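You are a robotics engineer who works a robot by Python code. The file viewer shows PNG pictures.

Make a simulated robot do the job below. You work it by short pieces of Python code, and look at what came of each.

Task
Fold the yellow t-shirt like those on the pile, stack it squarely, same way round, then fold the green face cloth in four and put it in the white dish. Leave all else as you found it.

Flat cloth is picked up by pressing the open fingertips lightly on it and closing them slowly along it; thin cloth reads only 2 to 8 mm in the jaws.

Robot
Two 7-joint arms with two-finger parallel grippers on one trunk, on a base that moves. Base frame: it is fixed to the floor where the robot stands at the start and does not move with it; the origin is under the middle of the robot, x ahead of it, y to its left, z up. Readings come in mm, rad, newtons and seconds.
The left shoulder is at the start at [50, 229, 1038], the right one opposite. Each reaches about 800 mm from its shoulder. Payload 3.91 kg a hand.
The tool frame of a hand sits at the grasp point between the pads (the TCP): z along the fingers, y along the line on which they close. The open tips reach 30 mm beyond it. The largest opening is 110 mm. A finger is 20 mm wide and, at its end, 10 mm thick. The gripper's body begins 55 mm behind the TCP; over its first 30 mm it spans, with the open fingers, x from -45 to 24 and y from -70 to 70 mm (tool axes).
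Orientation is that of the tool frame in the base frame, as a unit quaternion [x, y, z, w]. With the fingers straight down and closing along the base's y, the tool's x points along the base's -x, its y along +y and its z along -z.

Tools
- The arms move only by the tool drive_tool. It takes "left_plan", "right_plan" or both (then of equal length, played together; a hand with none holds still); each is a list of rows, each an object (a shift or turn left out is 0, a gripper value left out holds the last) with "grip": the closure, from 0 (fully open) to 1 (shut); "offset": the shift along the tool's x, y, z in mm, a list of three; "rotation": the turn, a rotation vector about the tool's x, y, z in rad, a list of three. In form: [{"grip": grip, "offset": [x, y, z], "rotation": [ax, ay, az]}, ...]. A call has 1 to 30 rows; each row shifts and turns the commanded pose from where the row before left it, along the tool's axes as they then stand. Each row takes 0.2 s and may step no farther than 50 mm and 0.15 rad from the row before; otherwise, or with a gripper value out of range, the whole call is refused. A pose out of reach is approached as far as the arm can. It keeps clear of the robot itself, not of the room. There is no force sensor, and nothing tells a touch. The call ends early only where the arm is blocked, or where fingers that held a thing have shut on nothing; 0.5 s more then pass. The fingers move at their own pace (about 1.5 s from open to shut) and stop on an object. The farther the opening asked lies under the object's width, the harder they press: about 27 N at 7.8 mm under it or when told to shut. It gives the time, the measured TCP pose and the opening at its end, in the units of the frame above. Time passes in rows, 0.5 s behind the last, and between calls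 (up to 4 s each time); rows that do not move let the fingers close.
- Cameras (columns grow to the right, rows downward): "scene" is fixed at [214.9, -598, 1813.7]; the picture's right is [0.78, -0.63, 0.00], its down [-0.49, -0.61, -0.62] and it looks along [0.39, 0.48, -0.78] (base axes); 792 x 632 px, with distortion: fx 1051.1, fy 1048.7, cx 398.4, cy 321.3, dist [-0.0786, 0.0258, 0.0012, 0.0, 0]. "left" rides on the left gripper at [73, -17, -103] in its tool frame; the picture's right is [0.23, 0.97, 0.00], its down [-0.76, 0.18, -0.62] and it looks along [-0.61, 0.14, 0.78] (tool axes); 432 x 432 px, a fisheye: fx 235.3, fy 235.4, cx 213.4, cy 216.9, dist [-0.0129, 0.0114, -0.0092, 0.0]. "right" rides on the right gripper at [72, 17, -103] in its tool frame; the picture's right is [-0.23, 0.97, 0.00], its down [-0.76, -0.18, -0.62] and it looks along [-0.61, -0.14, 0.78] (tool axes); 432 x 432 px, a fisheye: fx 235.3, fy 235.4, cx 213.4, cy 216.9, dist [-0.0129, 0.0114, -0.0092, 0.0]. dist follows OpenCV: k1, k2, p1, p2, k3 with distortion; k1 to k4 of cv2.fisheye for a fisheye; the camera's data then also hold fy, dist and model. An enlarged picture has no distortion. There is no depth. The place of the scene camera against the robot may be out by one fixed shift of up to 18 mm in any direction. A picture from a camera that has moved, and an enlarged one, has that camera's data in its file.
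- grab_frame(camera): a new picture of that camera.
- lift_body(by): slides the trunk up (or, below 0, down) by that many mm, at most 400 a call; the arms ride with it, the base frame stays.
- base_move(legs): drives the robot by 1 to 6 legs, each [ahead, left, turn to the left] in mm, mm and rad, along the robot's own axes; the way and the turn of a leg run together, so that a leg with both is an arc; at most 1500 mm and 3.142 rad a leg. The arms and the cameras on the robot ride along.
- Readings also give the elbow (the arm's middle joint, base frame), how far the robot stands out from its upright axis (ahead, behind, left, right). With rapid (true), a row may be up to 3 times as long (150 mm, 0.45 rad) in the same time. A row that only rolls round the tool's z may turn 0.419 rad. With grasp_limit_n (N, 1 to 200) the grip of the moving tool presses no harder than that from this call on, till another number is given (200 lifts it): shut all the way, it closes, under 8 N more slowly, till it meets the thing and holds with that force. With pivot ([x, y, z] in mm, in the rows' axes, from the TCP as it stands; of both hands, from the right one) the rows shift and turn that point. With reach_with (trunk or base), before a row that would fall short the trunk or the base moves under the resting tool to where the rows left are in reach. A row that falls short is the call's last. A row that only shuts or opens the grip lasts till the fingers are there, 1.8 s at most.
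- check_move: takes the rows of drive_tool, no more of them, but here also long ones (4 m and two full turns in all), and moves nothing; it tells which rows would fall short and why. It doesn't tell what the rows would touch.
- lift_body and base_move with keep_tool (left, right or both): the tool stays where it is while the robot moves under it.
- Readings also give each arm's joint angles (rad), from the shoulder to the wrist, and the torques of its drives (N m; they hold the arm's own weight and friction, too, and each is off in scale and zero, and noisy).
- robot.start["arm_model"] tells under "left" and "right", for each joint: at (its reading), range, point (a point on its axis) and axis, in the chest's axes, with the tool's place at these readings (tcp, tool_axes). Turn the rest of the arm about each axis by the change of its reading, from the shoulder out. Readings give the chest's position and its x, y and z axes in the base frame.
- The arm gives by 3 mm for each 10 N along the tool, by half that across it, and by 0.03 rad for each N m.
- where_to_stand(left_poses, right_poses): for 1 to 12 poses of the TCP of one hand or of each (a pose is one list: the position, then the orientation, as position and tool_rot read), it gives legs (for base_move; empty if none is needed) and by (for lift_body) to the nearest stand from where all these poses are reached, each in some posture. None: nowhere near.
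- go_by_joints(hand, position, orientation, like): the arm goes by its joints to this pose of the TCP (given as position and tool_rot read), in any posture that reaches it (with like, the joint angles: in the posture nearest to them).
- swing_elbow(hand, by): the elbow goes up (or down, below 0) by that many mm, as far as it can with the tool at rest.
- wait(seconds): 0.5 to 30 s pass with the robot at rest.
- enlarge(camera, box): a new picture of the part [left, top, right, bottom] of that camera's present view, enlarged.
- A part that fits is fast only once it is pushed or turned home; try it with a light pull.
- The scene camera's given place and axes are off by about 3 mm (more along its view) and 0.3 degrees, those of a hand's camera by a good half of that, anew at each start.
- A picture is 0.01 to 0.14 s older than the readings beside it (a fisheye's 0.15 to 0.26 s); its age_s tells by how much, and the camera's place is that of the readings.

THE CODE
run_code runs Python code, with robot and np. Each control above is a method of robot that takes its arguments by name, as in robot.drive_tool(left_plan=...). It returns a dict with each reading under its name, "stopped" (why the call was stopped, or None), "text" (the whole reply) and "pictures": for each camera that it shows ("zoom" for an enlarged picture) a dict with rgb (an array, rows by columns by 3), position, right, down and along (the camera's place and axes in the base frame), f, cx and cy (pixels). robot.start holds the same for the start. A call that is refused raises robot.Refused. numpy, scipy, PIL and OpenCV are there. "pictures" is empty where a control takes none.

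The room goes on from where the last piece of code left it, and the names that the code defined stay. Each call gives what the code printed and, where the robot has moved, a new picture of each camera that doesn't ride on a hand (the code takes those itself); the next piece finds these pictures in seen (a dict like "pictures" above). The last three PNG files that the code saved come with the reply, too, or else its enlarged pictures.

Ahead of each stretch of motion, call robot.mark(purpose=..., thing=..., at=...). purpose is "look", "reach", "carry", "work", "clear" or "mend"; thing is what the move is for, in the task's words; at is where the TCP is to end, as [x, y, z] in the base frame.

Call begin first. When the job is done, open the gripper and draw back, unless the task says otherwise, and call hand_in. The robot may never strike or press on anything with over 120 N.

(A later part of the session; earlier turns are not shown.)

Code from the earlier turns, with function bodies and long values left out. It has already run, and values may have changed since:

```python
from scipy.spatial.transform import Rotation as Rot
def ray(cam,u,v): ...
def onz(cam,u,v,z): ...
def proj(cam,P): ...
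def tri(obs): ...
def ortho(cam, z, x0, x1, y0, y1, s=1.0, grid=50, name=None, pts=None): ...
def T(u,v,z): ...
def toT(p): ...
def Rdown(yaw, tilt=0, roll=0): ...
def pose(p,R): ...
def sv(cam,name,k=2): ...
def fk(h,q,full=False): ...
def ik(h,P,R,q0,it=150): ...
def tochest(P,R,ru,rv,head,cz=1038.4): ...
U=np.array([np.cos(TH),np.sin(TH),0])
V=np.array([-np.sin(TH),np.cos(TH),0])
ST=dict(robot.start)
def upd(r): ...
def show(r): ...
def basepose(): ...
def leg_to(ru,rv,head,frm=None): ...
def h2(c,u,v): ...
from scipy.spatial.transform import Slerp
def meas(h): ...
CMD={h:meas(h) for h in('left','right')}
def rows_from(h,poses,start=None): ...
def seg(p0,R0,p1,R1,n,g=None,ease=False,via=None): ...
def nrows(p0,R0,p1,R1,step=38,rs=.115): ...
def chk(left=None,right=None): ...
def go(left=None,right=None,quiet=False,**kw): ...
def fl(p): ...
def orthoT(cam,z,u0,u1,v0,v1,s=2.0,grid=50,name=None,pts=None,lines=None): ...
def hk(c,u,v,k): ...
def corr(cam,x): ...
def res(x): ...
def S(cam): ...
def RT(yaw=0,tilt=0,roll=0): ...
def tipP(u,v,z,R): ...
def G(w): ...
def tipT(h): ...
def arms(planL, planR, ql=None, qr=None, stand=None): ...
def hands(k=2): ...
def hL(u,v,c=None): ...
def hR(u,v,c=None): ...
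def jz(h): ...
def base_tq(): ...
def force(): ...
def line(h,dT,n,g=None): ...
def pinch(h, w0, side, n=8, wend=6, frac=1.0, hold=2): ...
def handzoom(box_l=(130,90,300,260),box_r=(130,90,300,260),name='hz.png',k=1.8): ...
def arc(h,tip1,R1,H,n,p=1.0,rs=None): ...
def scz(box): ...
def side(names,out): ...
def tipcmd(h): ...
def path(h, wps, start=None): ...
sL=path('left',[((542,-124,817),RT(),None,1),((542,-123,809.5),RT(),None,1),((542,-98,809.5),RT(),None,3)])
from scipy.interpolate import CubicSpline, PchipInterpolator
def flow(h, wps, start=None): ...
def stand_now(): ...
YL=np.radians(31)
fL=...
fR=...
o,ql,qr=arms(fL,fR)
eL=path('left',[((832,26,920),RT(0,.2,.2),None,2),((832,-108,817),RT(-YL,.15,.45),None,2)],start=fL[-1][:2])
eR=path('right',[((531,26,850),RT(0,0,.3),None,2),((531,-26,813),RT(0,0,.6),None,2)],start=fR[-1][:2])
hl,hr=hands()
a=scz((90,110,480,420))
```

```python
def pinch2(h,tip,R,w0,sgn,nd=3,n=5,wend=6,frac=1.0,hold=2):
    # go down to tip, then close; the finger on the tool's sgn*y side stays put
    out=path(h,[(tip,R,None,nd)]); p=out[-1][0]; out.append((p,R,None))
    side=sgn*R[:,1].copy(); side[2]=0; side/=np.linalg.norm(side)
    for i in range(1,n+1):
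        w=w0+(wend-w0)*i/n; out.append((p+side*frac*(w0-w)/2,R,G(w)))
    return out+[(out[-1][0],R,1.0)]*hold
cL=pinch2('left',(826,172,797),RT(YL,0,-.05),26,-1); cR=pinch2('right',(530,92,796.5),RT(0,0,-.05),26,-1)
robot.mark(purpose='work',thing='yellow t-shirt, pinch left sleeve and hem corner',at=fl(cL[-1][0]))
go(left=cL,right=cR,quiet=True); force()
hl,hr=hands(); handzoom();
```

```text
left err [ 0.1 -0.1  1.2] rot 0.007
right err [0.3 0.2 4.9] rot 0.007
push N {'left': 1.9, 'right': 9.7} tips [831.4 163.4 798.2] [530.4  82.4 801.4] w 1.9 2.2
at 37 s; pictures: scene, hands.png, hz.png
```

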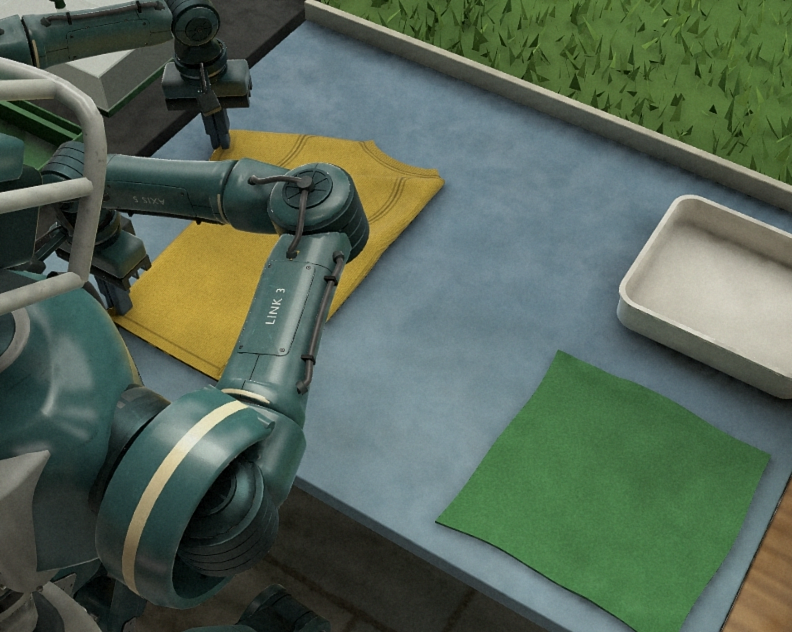

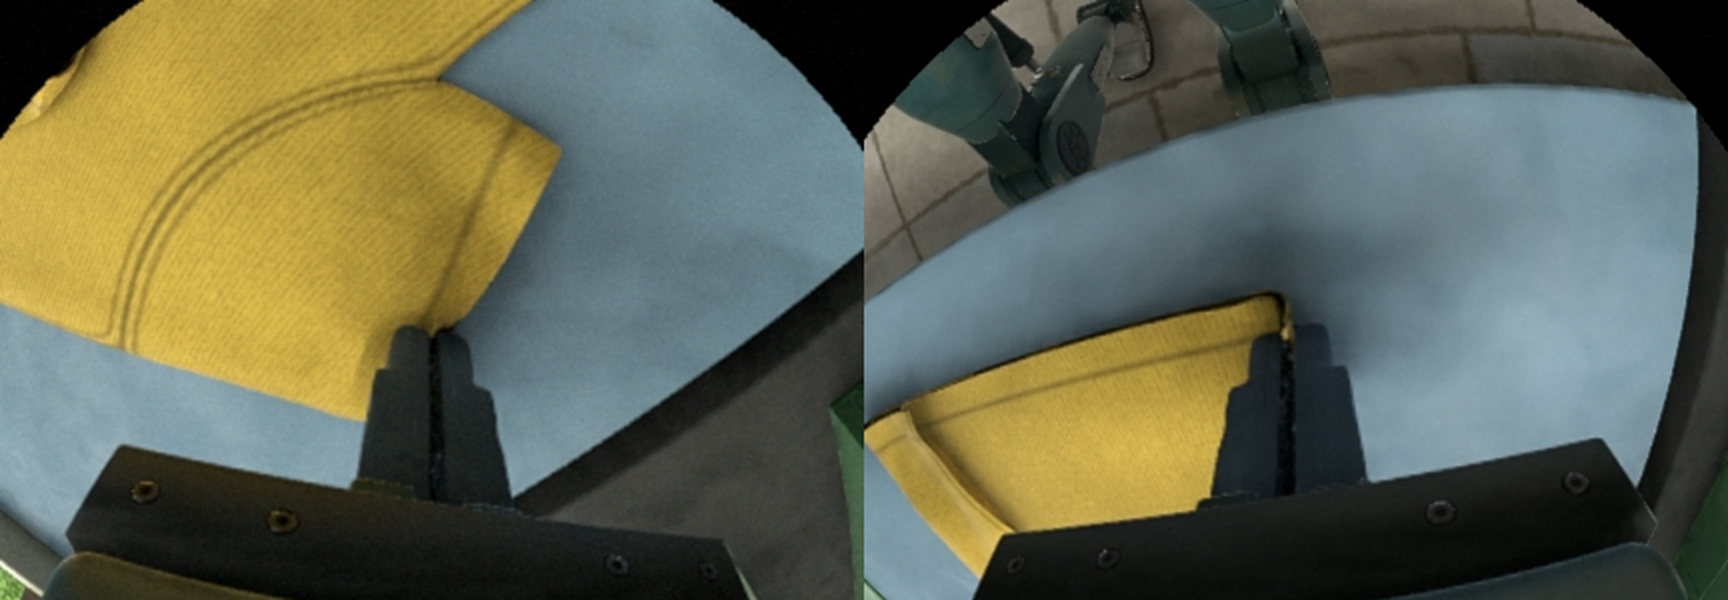

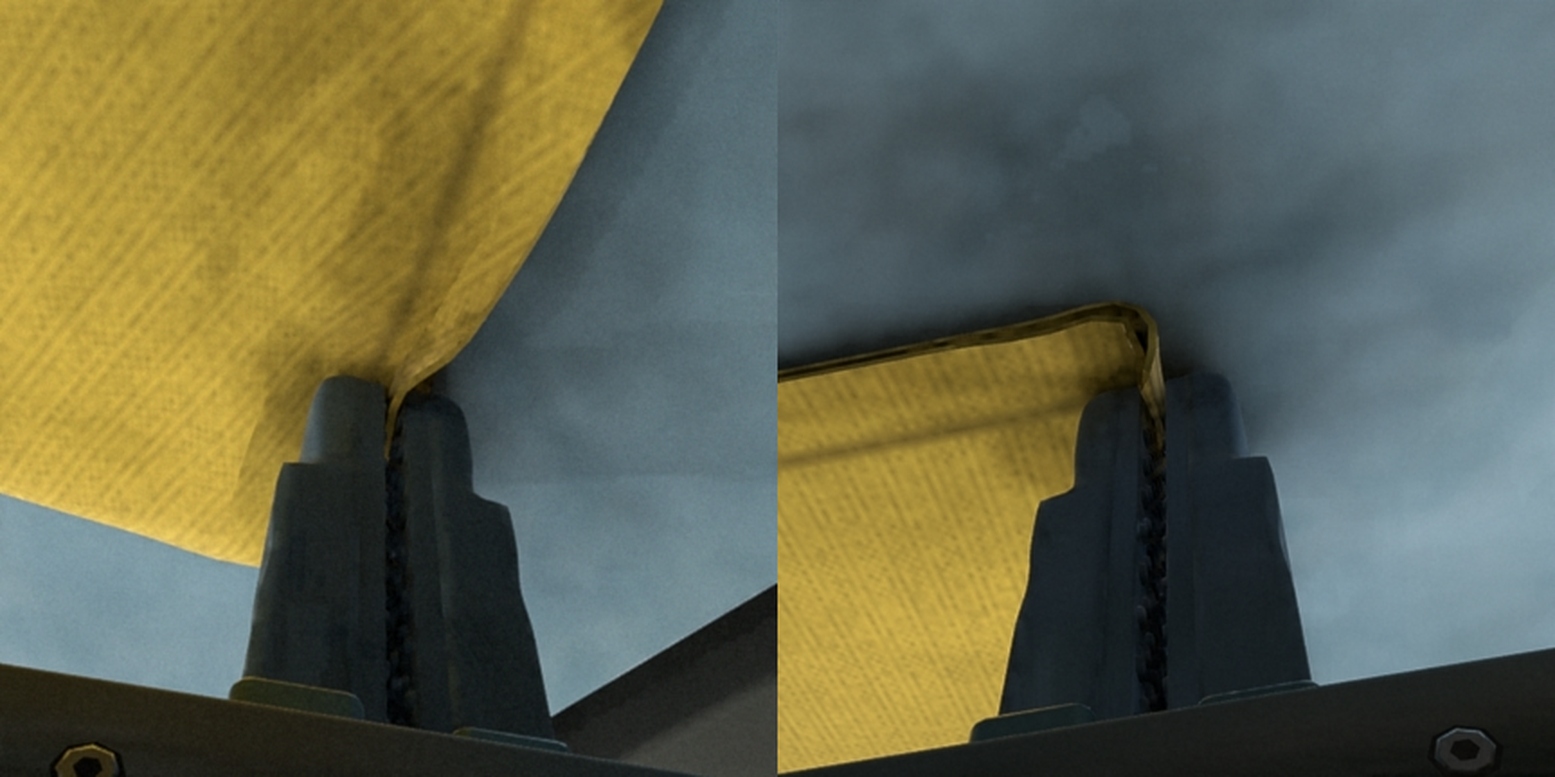

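```python
n=15
aL=arc('left',(831,-106,819),RT(-YL,.12,.45),112,n); aR=arc('right',(530,-26,813),RT(0,0,.6),45,n)
r=chk(left=aL,right=aR); assert 'every row' in r['text']; print(arms(aL,aR)[0])
robot.mark(purpose='work',thing='yellow t-shirt, fold left side in',at=fl(aL[-1][0]))
go(left=aL,right=aR); 
hl,hr=hands()
orthoT(hl,805,690,960,-180,80,s=3,grid=20,name='a.png'); orthoT(hr,805,480,700,-140,80,s=3,grid=20,name='b.png'); side(['a.png','b.png'],'o2.png')
a=scz((90,110,480,420)); orthoT(a,805,490,970,-220,220,s=2,grid=20,name='o1.png');
```

```text
left_plan 15 max step 27.1 0.104
right_plan 15 max step 11.9 0.058
every row is in reach
[(182, 0, 0), (186, 0, 0), (192, 0, 0), (199, 0, 0), (206, 0, 0), (212, 0, 0), (217, 0, 0), (215, 0, 0), (211, 0, 0), (206, 0, 0), (201, 0, 0), (195, 0, 0), (189, 0, 0), (183, 0, 0), (177, 0, 0)]
left err [1.4 0.  0.8] rot 0.004
right err [-0.1 -0.2  0.6] rot 0.001
stopped None t 40.7
left T [ 822.9 -115.5  846.6] w 1.9 q [1.684, -0.253, -1.918, 0.792, 1.464, -1.501, 0.546] elb [ 587.    63.1 1064.9]
right T [529.9 -43.1 838.4] w 2.2 q [1.492, 0.567, -1.663, 2.307, -1.831, 0.925, -1.36] elb [ 560.5 -449.4 1013.8]
base [256.0, 9.4, 0.324] chestT [ 241.5  -67.8 1037.8] out [610.0, 300.0, 300.0, 440.0]
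at 41 s; pictures: scene, hands.png, o2.png, o1.png
```

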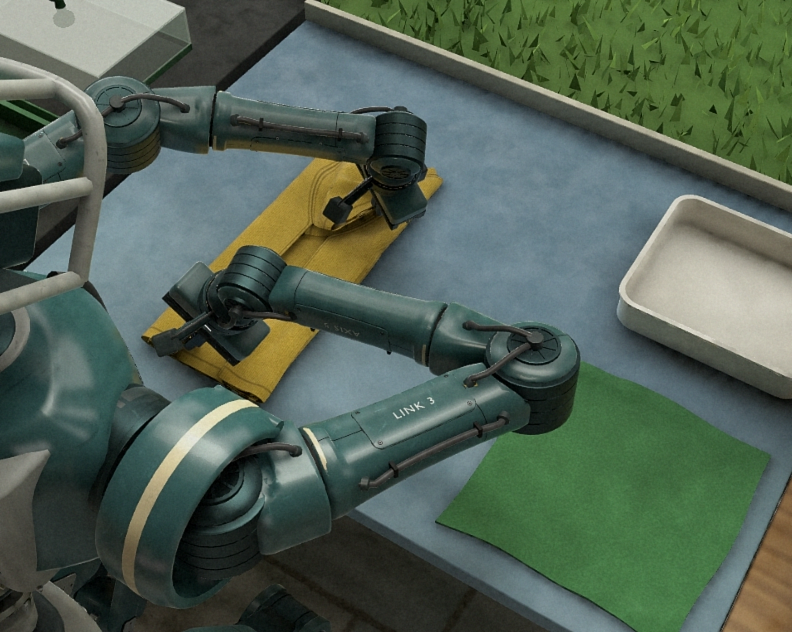

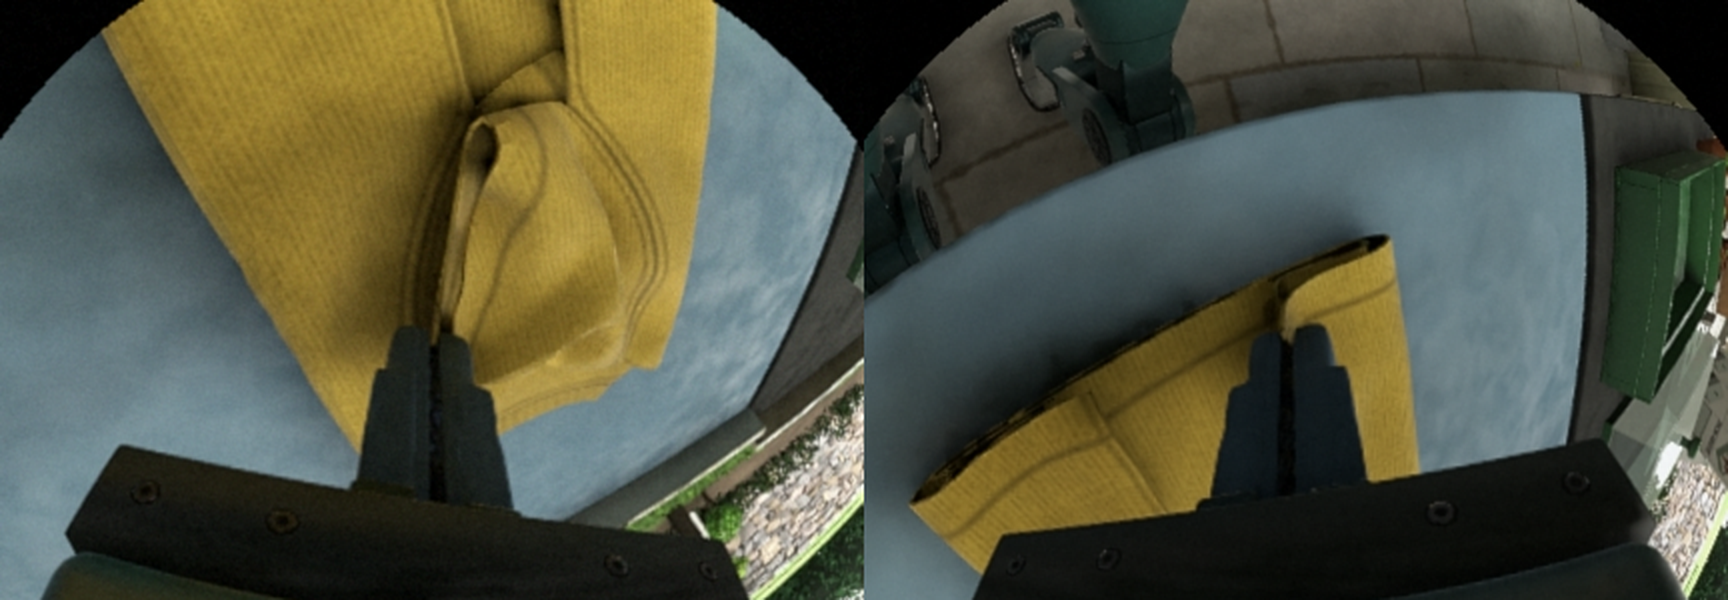

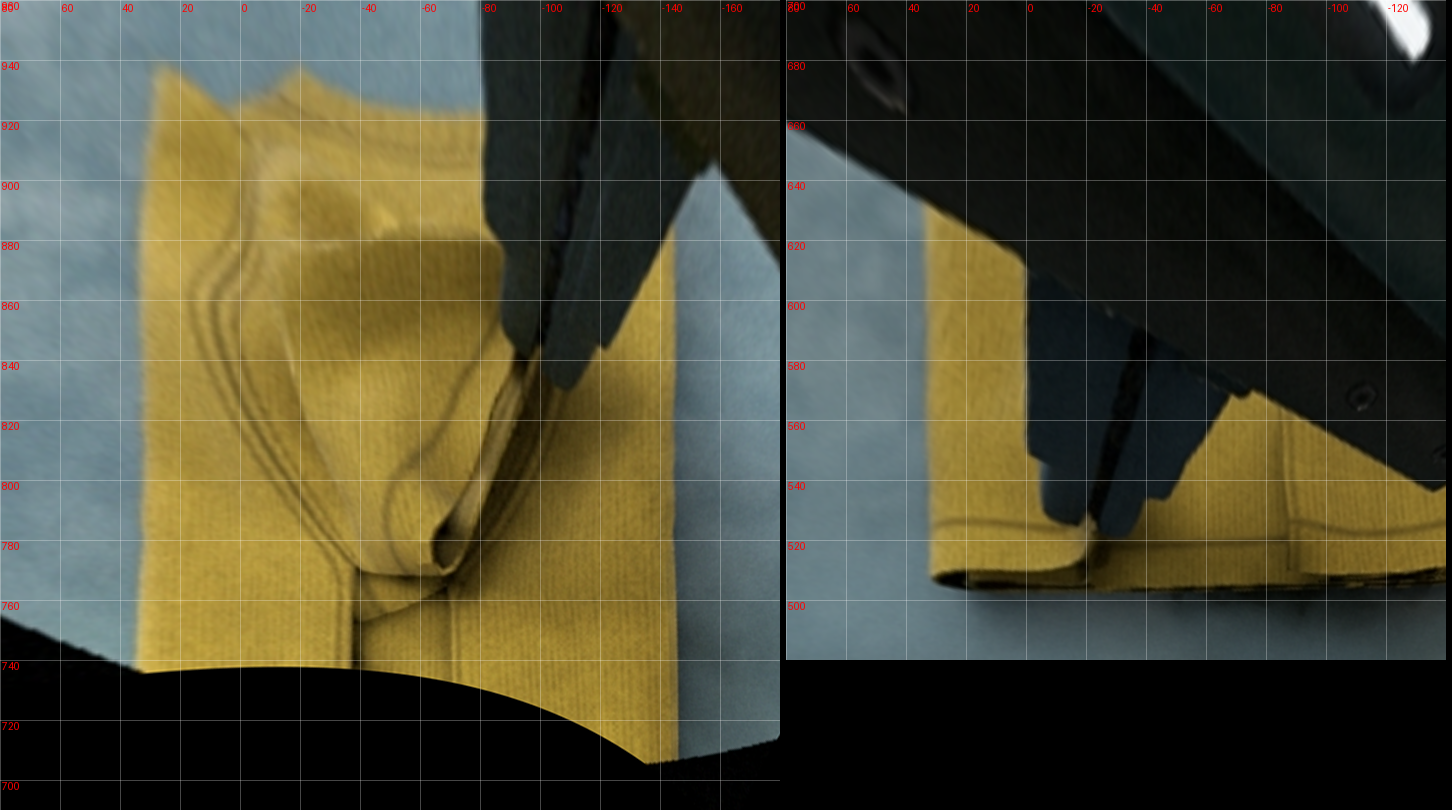

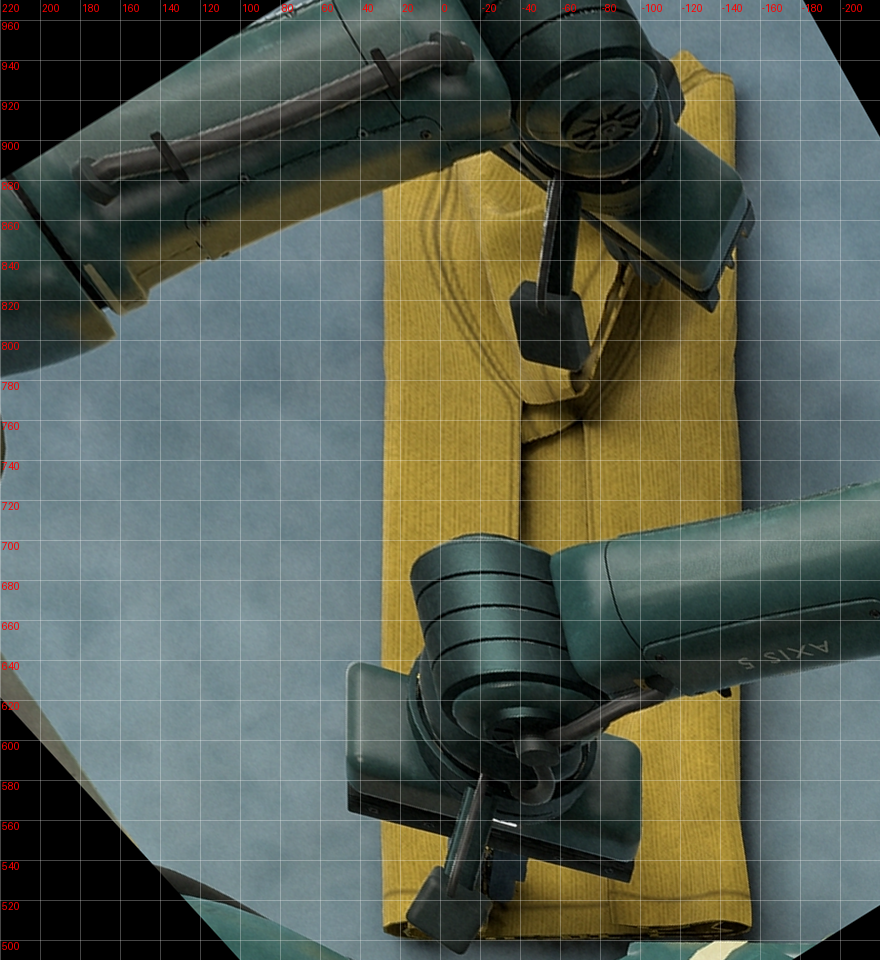

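```python
H90=-np.pi/2
SP=.14
RhL=RT(H90,SP,.085); RhR=RT(H90,-SP,.085)
print('tool z L',toT(RhL[:,2]*100),'R',toT(RhR[:,2]*100))
fL=flow('left',[(2,(829,-113,823),RT(-YL,.12,.45),20),(4,(820,-130,850),RT(-YL,.12,.4),31),(11,(690,20,905),RT(-1.1,.12,.2),31),(16,(540,20,870),RhL,31),(19,(518,8,820),RhL,31)])
fR=flow('right',[(2,(530,-33,817),RT(0,0,.6),20),(4,(530,-55,845),RT(-.1,0,.5),31),(10,(530,-150,880),RT(-.75,-.05,.2),31),(16,(520,-140,860),RhR,31),(19,(518,-131,820),RhR,31)])
r=chk(left=fL,right=fR); o,ql,qr=arms(fL,fR); print(o,ql.round(2),qr.round(2))
for rl in (.1,.15,.2):
    eL=path('left',[((710,8,990),RT(H90,SP,.1),None,2),((897,6,820),RT(H90,SP,rl),None,2)],start=fL[-1][:2]); eR=path('right',[((710,-131,990),RT(H90,-SP,.1),None,2),((897,-128,820),RT(H90,-SP,rl),None,2)],start=fR[-1][:2])
    chk(left=fL[::3]+eL,right=fR[::3]+eR); print(arms(eL,eR,ql,qr))
```

```text
tool z L [  8.5 -13.9 -98.7] R [  8.5  13.9 -98.7]
left_plan 19 max step 39.9 0.1
right_plan 19 max step 21.1 0.137
every row is in reach
[(176, 0, 0), (175, 0, 0), (172, 0, 0), (173, 0, 0), (191, 0, 0), (209, 0, 0), (220, 0, 0), (228, 0, 0), (239, 0, 0), (243, 0, 0), (239, 0, 0), (225, 0, 0), (209, 0, 0), (196, 0, 0), (188, 0, 0), (184, 0, 0), (179, 0, 0), (171, 0, 0), (162, 0, 0)] [ 1.77  0.65 -1.76  2.47  1.5  -1.29  0.26] [ 1.75  0.59 -1.73  2.43 -1.65  1.31  0.29]
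left_plan 11 max step 128.0 0.299
right_plan 11 max step 128.0 0.411
every row is in reach
([(162, 0, 0), (162, 0, 0), (160, 0, 0), (157, 0, 0)], array([ 1.6001458 ,  0.08528028, -1.67681441,  0.59273476,  1.74671026,
       -1.38145991, -1.06169122]), array([ 1.58997443,  0.00644292, -1.65466505,  0.49986803, -1.41071067,
        1.39386334, -1.08580017]))
left_plan 11 max step 128.0 0.299
right_plan 11 max step 128.0 0.411
every row is in reach
([(162, 0, 0), (162, 0, 0), (160, 0, 0), (157, 0, 0)], array([ 1.60696476,  0.14595002, -1.6838196 ,  0.72605672,  1.7092829 ,
       -1.32373761, -0.98335813]), array([ 1.59637877,  0.07770623, -1.66224355,  0.65514929, -1.44757234,
        1.33507791, -0.9963606 ]))
left_plan 11 max step 128.0 0.299
right_plan 11 max step 128.0 0.411
every row is in reach
([(162, 0, 0), (162, 0, 0), (159, 0, 0), (157, 0, 0)], array([ 1.61266022,  0.19290577, -1.69247115,  0.83220468,  1.66840018,
       -1.27102462, -0.9151766 ]), array([ 1.60164462,  0.13099317, -1.6714321 ,  0.77463505, -1.4882433 ,
        1.28170018, -0.92126571]))
at 41 s; pictures: scene
```

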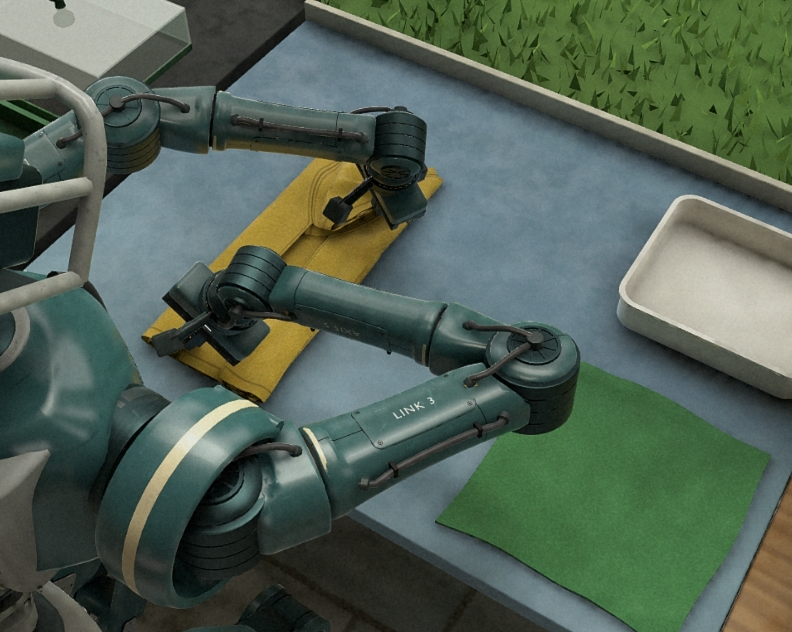

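```python
robot.mark(purpose='clear',thing='yellow t-shirt',at=fl(fL[10][0]))
go(left=fL[:11],right=fR[:11],quiet=True)
hl,hr=hands()
a=scz((90,110,480,420)); orthoT(a,805,480,970,-220,100,s=2,grid=20,name='a.png'); orthoT(hl,805,480,970,-220,100,s=2,grid=20,name='b.png'); side(['a.png','b.png'],'o1.png')
b=scz((270,110,460,270)); sv(b,'z1.png',1.3)
```

```text
left err [ 0.8 -0.3  0.7] rot 0.007
right err [ 0.5 -0.2  0.3] rot 0.005
at 43 s; pictures: scene, hands.png, o1.png, z1.png
```

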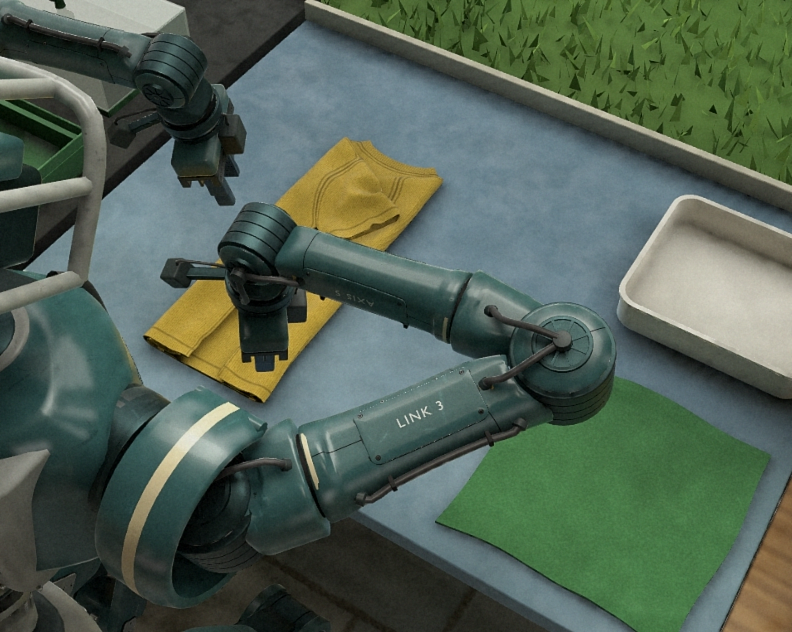

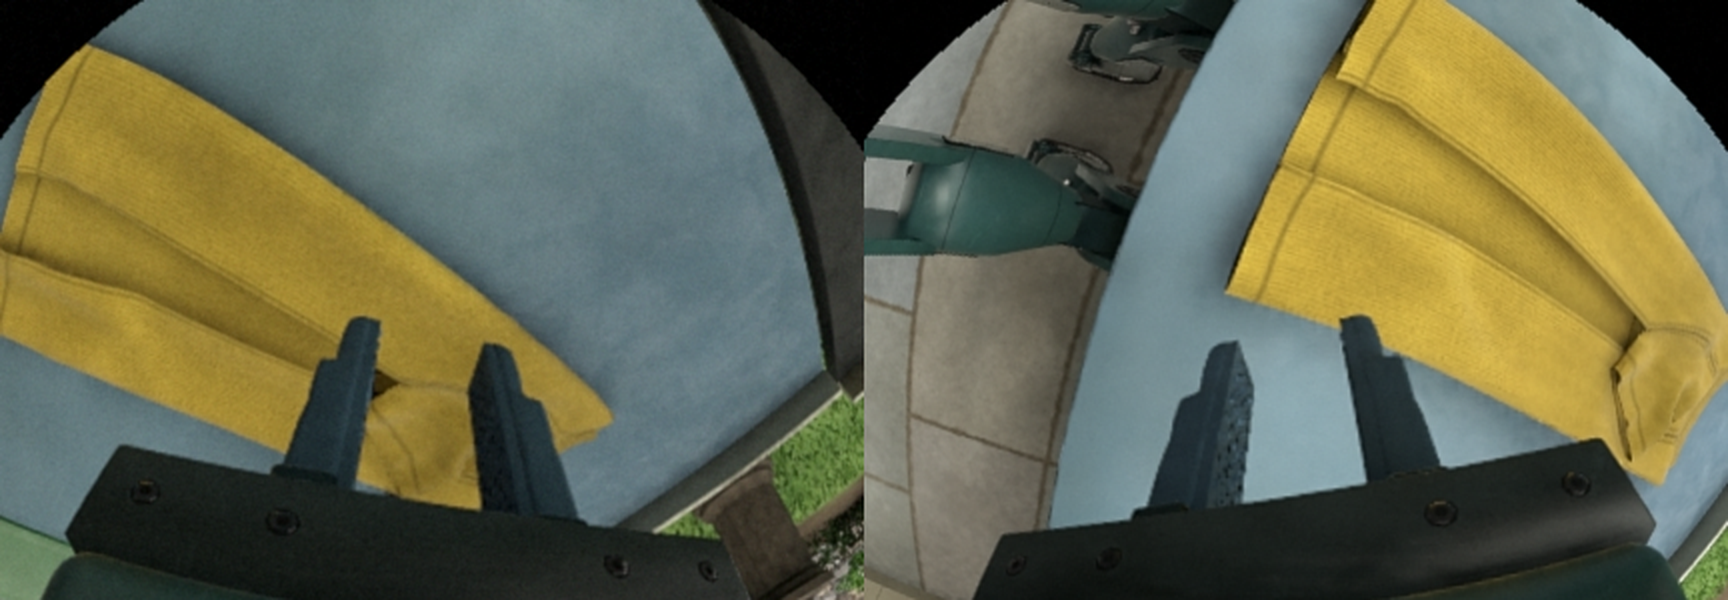

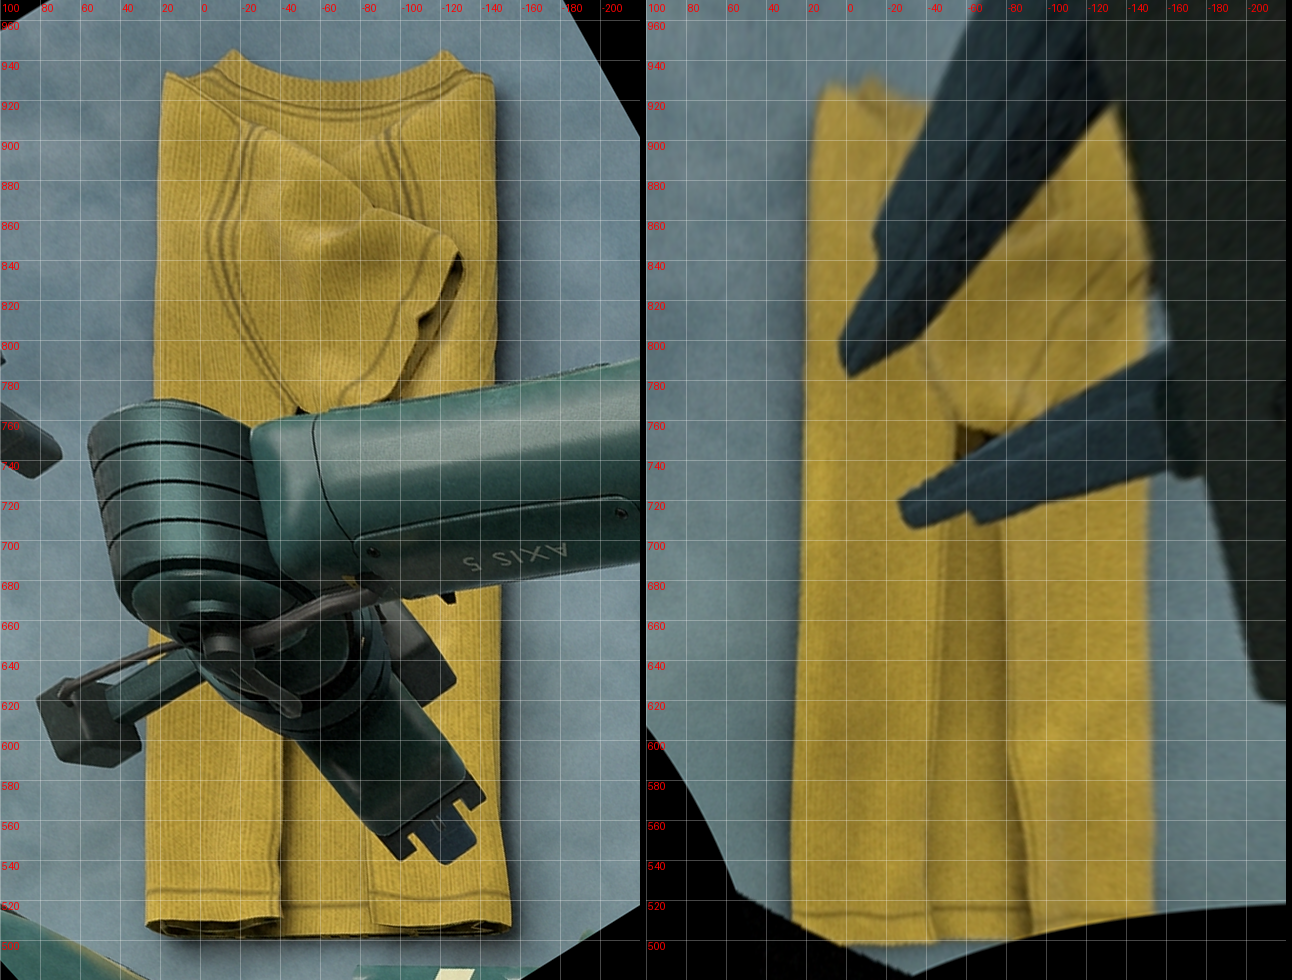

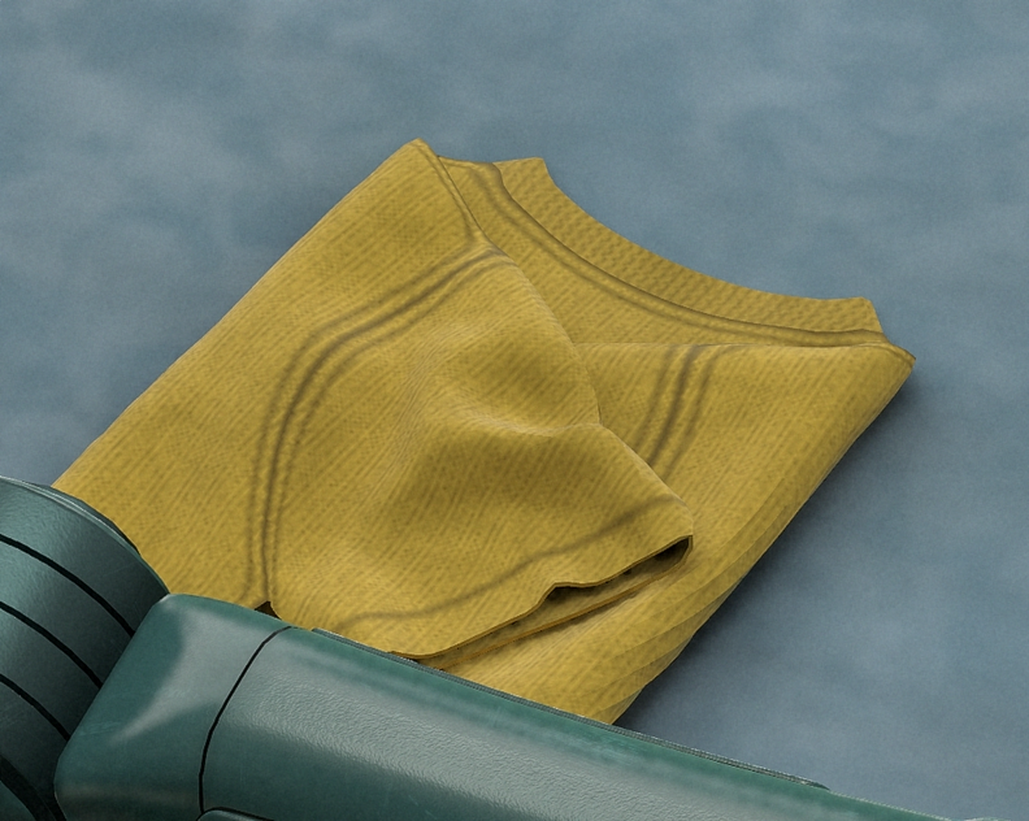

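```python
robot.mark(purpose='reach',thing='yellow t-shirt, hem corners',at=fl(fL[-1][0]))
go(left=fL[11:],right=fR[11:]); base_tq()
hl,hr=hands()
orthoT(hl,802,470,590,-60,60,s=5,grid=10,name='a.png'); orthoT(hr,802,470,590,-180,-60,s=5,grid=10,name='b.png'); side(['a.png','b.png'],'o2.png')
a=scz((270,110,460,310)); orthoT(a,803,700,970,-200,70,s=3,grid=20,name='o1.png');
```

```text
left err [-0.1 -0.8  0.1] rot 0.004
right err [0.4 0.5 0.1] rot 0.004
stopped None t 45.5
left T [515.4  11.4 849.7] w 31.4 q [1.766, 0.651, -1.758, 2.468, 1.496, -1.29, 0.269] elb [ 548.3  331.9 1085.1]
right T [ 515.9 -134.7  849.7] w 31.4 q [1.744, 0.586, -1.731, 2.429, -1.642, 1.306, 0.278] elb [ 554.7 -453.9 1081.1]
base [256.0, 9.4, 0.324] chestT [ 241.5  -67.8 1038.3] out [380.0, 300.0, 460.0, 440.0]
at 45 s; pictures: scene, hands.png, o2.png, o1.png
```

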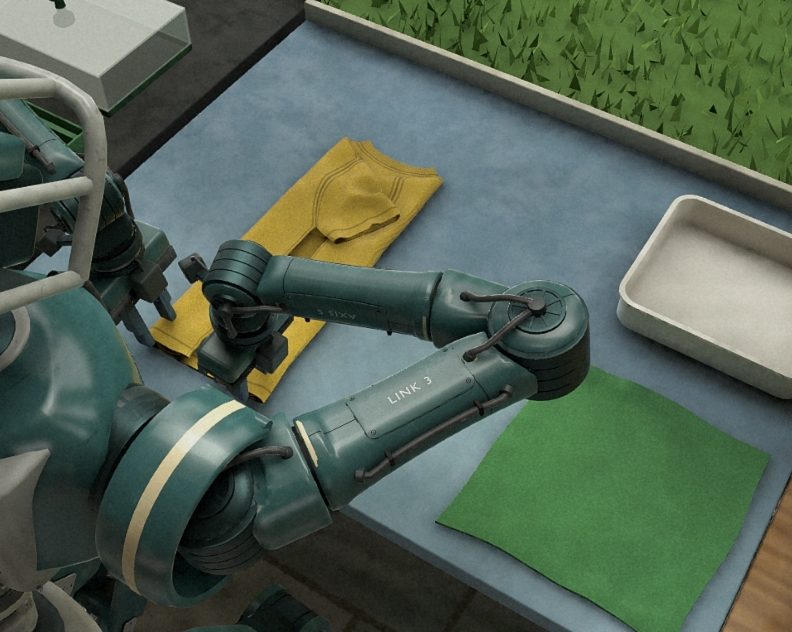

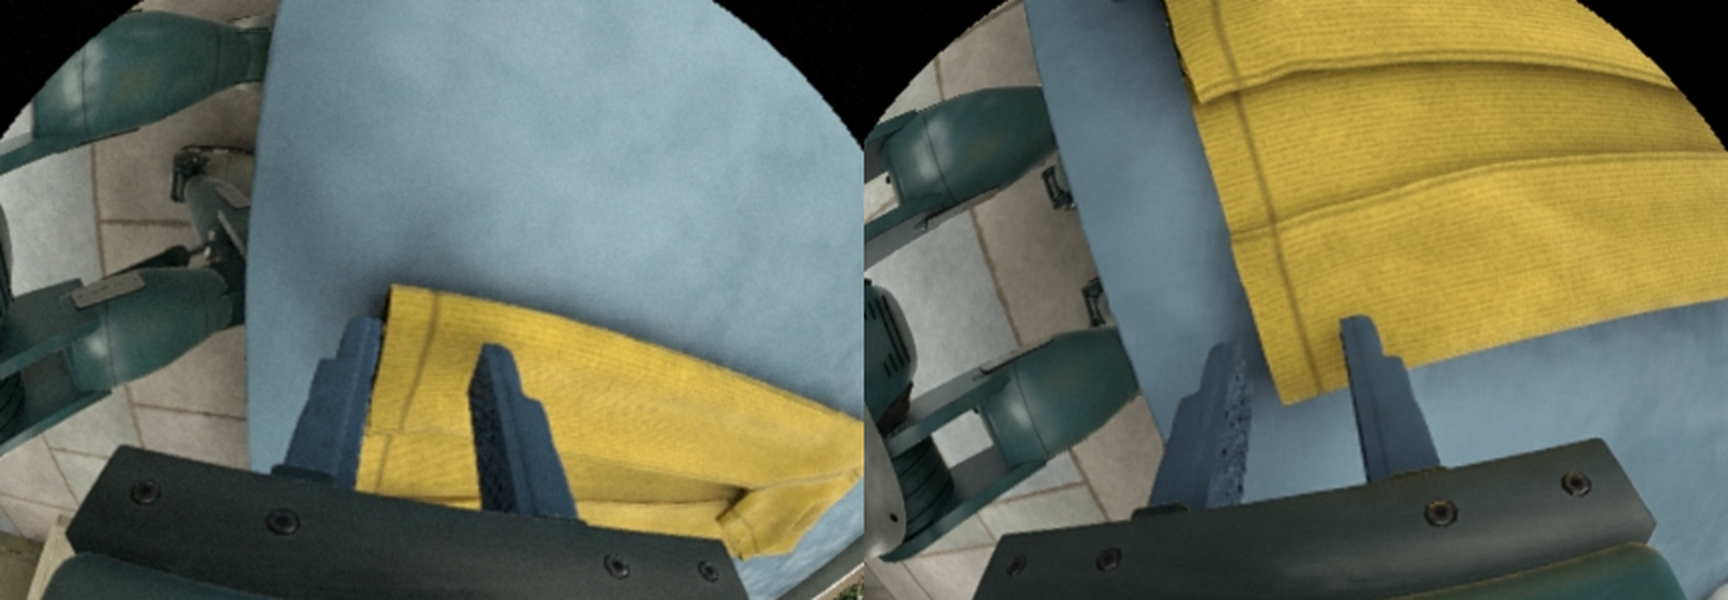

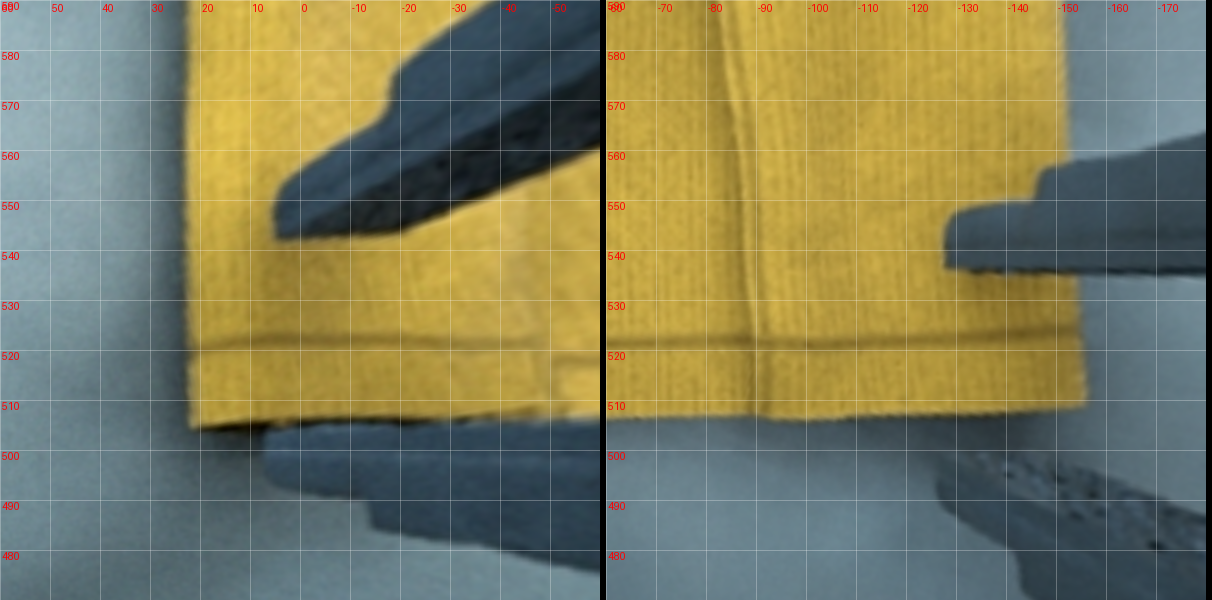

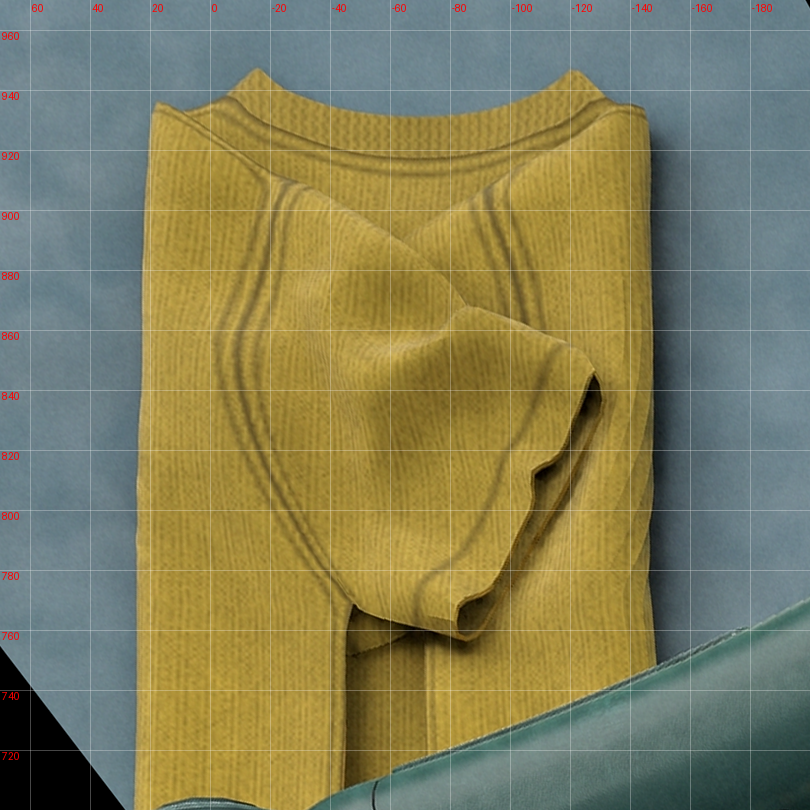

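```python
cL=pinch2('left',(516.5,7,798.5),RhL,31,+1,n=6,wend=7); cR=pinch2('right',(518.5,-131,798.5),RhR,31,+1,n=6,wend=7)
r=chk(left=cL,right=cR); assert 'every row' in r['text']
robot.mark(purpose='work',thing='yellow t-shirt, pinch hem corners',at=fl(cL[-1][0]))
go(left=cL,right=cR,quiet=True); force()
hl,hr=hands(); handzoom();
```

```text
left_plan 12 max step 7.2 0.0
right_plan 12 max step 7.2 0.0
every row is in reach
left err [-0.3 -1.5  3.3] rot 0.011
right err [-0.7  1.2  4.7] rot 0.007
push N {'left': 5.5, 'right': 10.7} tips [528.5   5.5 801.8] [ 530.  -130.   803.2] w 8.1 7.0
at 53 s; pictures: scene, hands.png, hz.png
```

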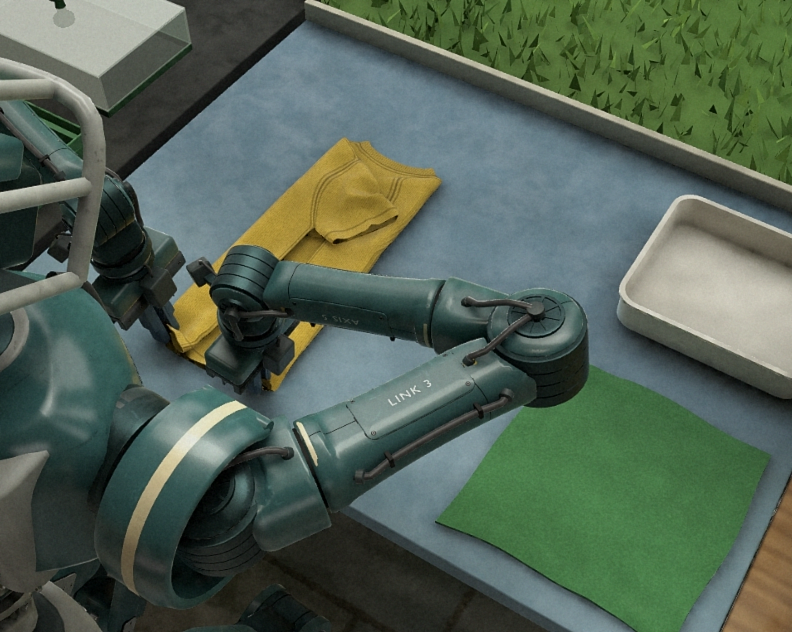

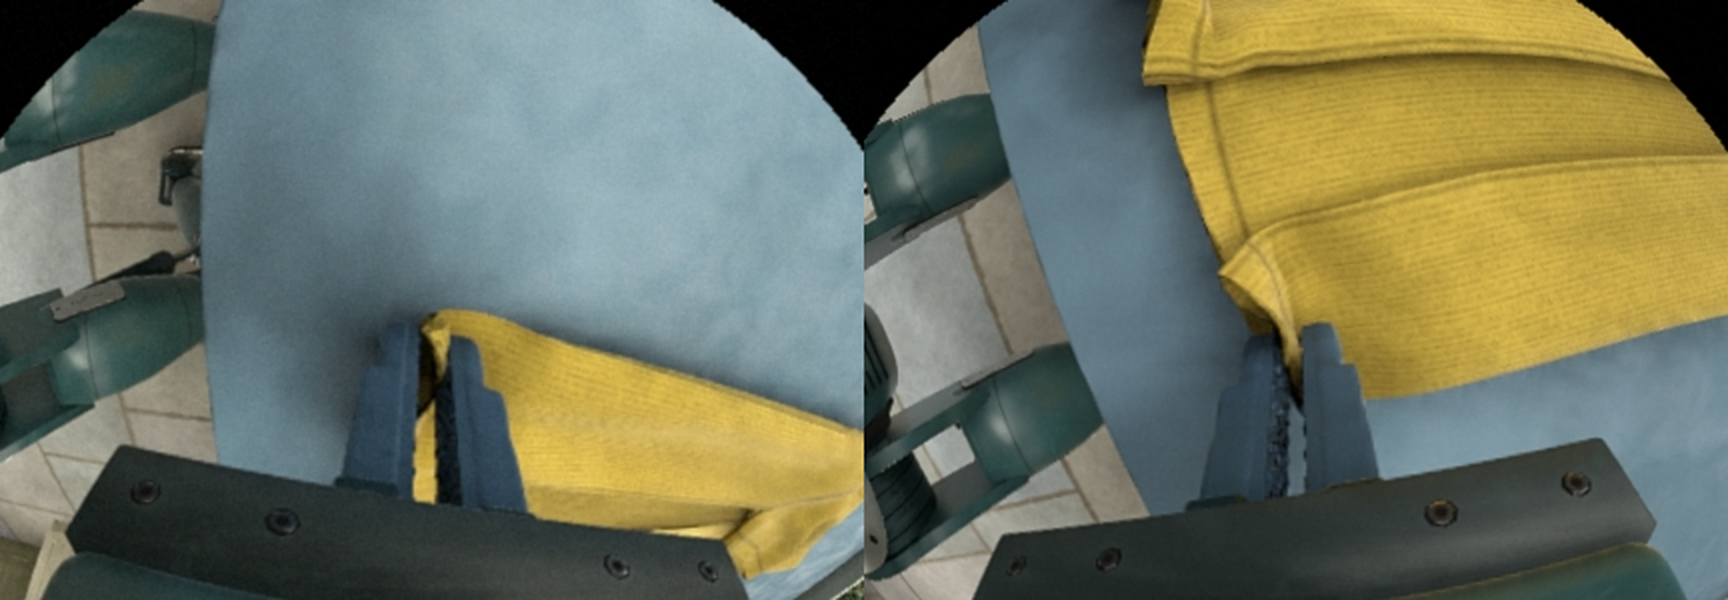

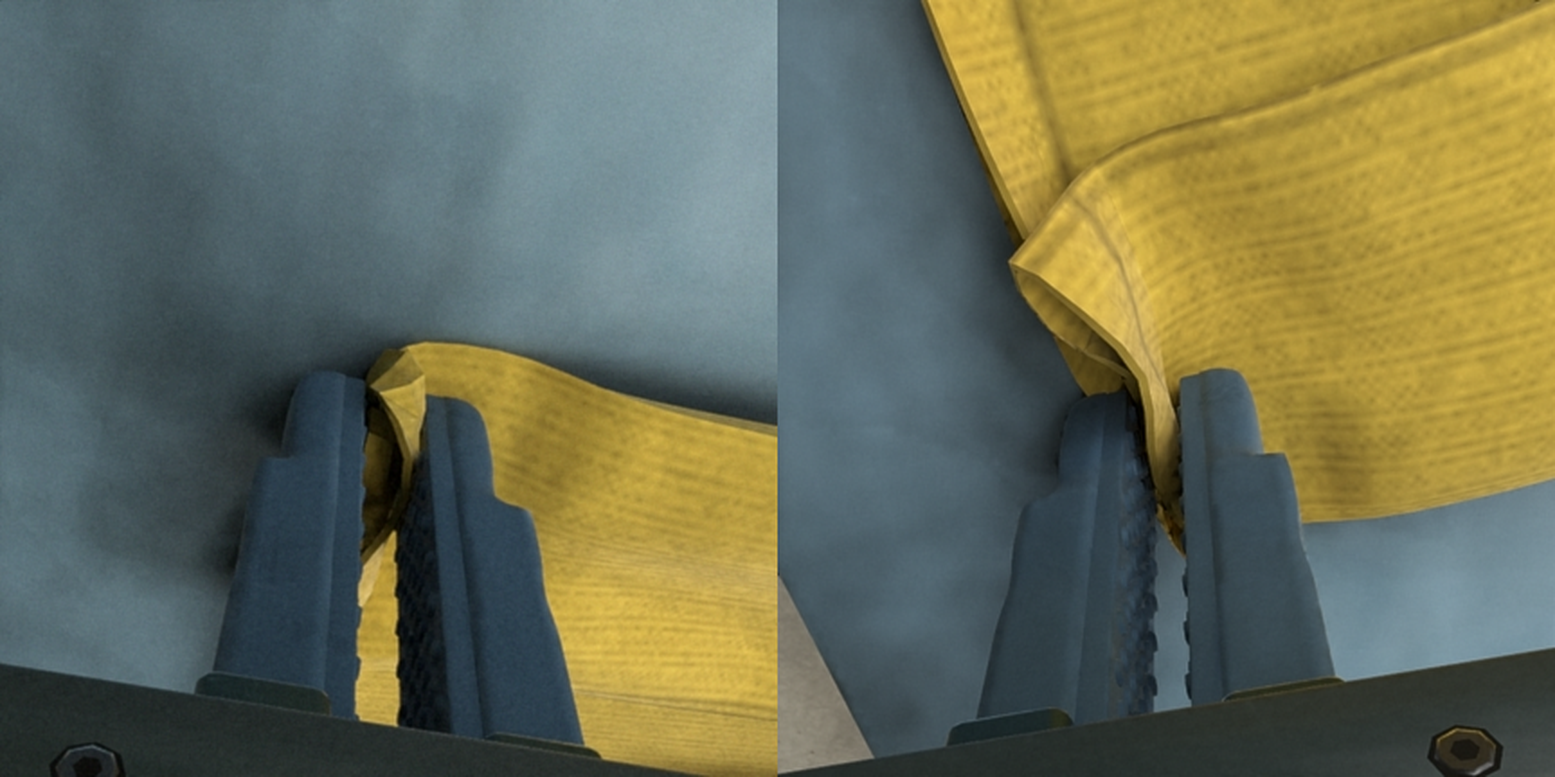

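```python
n=21
aL=arc('left',(896,5,824),RT(H90,SP,.1),170,n); aR=arc('right',(896,-129,824),RT(H90,-SP,.1),170,n)
r=chk(left=aL,right=aR); assert 'every row' in r['text']
robot.mark(purpose='work',thing='yellow t-shirt, fold hem up to the shoulders',at=fl(aL[-1][0]))
go(left=aL,right=aR); 
hl,hr=hands(); handzoom((100,60,330,290),(100,60,330,290))
a=scz((230,100,470,330)); sv(a,'z1.png',1.3)
```

```text
left_plan 21 max step 27.8 0.001
right_plan 21 max step 27.8 0.001
every row is in reach
left err [0.9 0.2 1.1] rot 0.006
right err [0.  0.7 0.1] rot 0.005
stopped None t 57.4
left T [893.9   9.4 854.7] w 4.1 q [1.6, 0.08, -1.658, 0.585, 1.728, -1.398, -1.061] elb [ 603.4  164.2 1046.8]
right T [ 893.  -132.5  853.7] w 4.1 q [1.59, 0.01, -1.635, 0.506, -1.426, 1.405, -1.079] elb [ 600.9 -282.6 1043.9]
base [256.0, 9.4, 0.324] chestT [ 241.6  -68.1 1039. ] out [700.0, 300.0, 300.0, 300.0]
at 57 s; pictures: scene, hands.png, hz.png, z1.png
```

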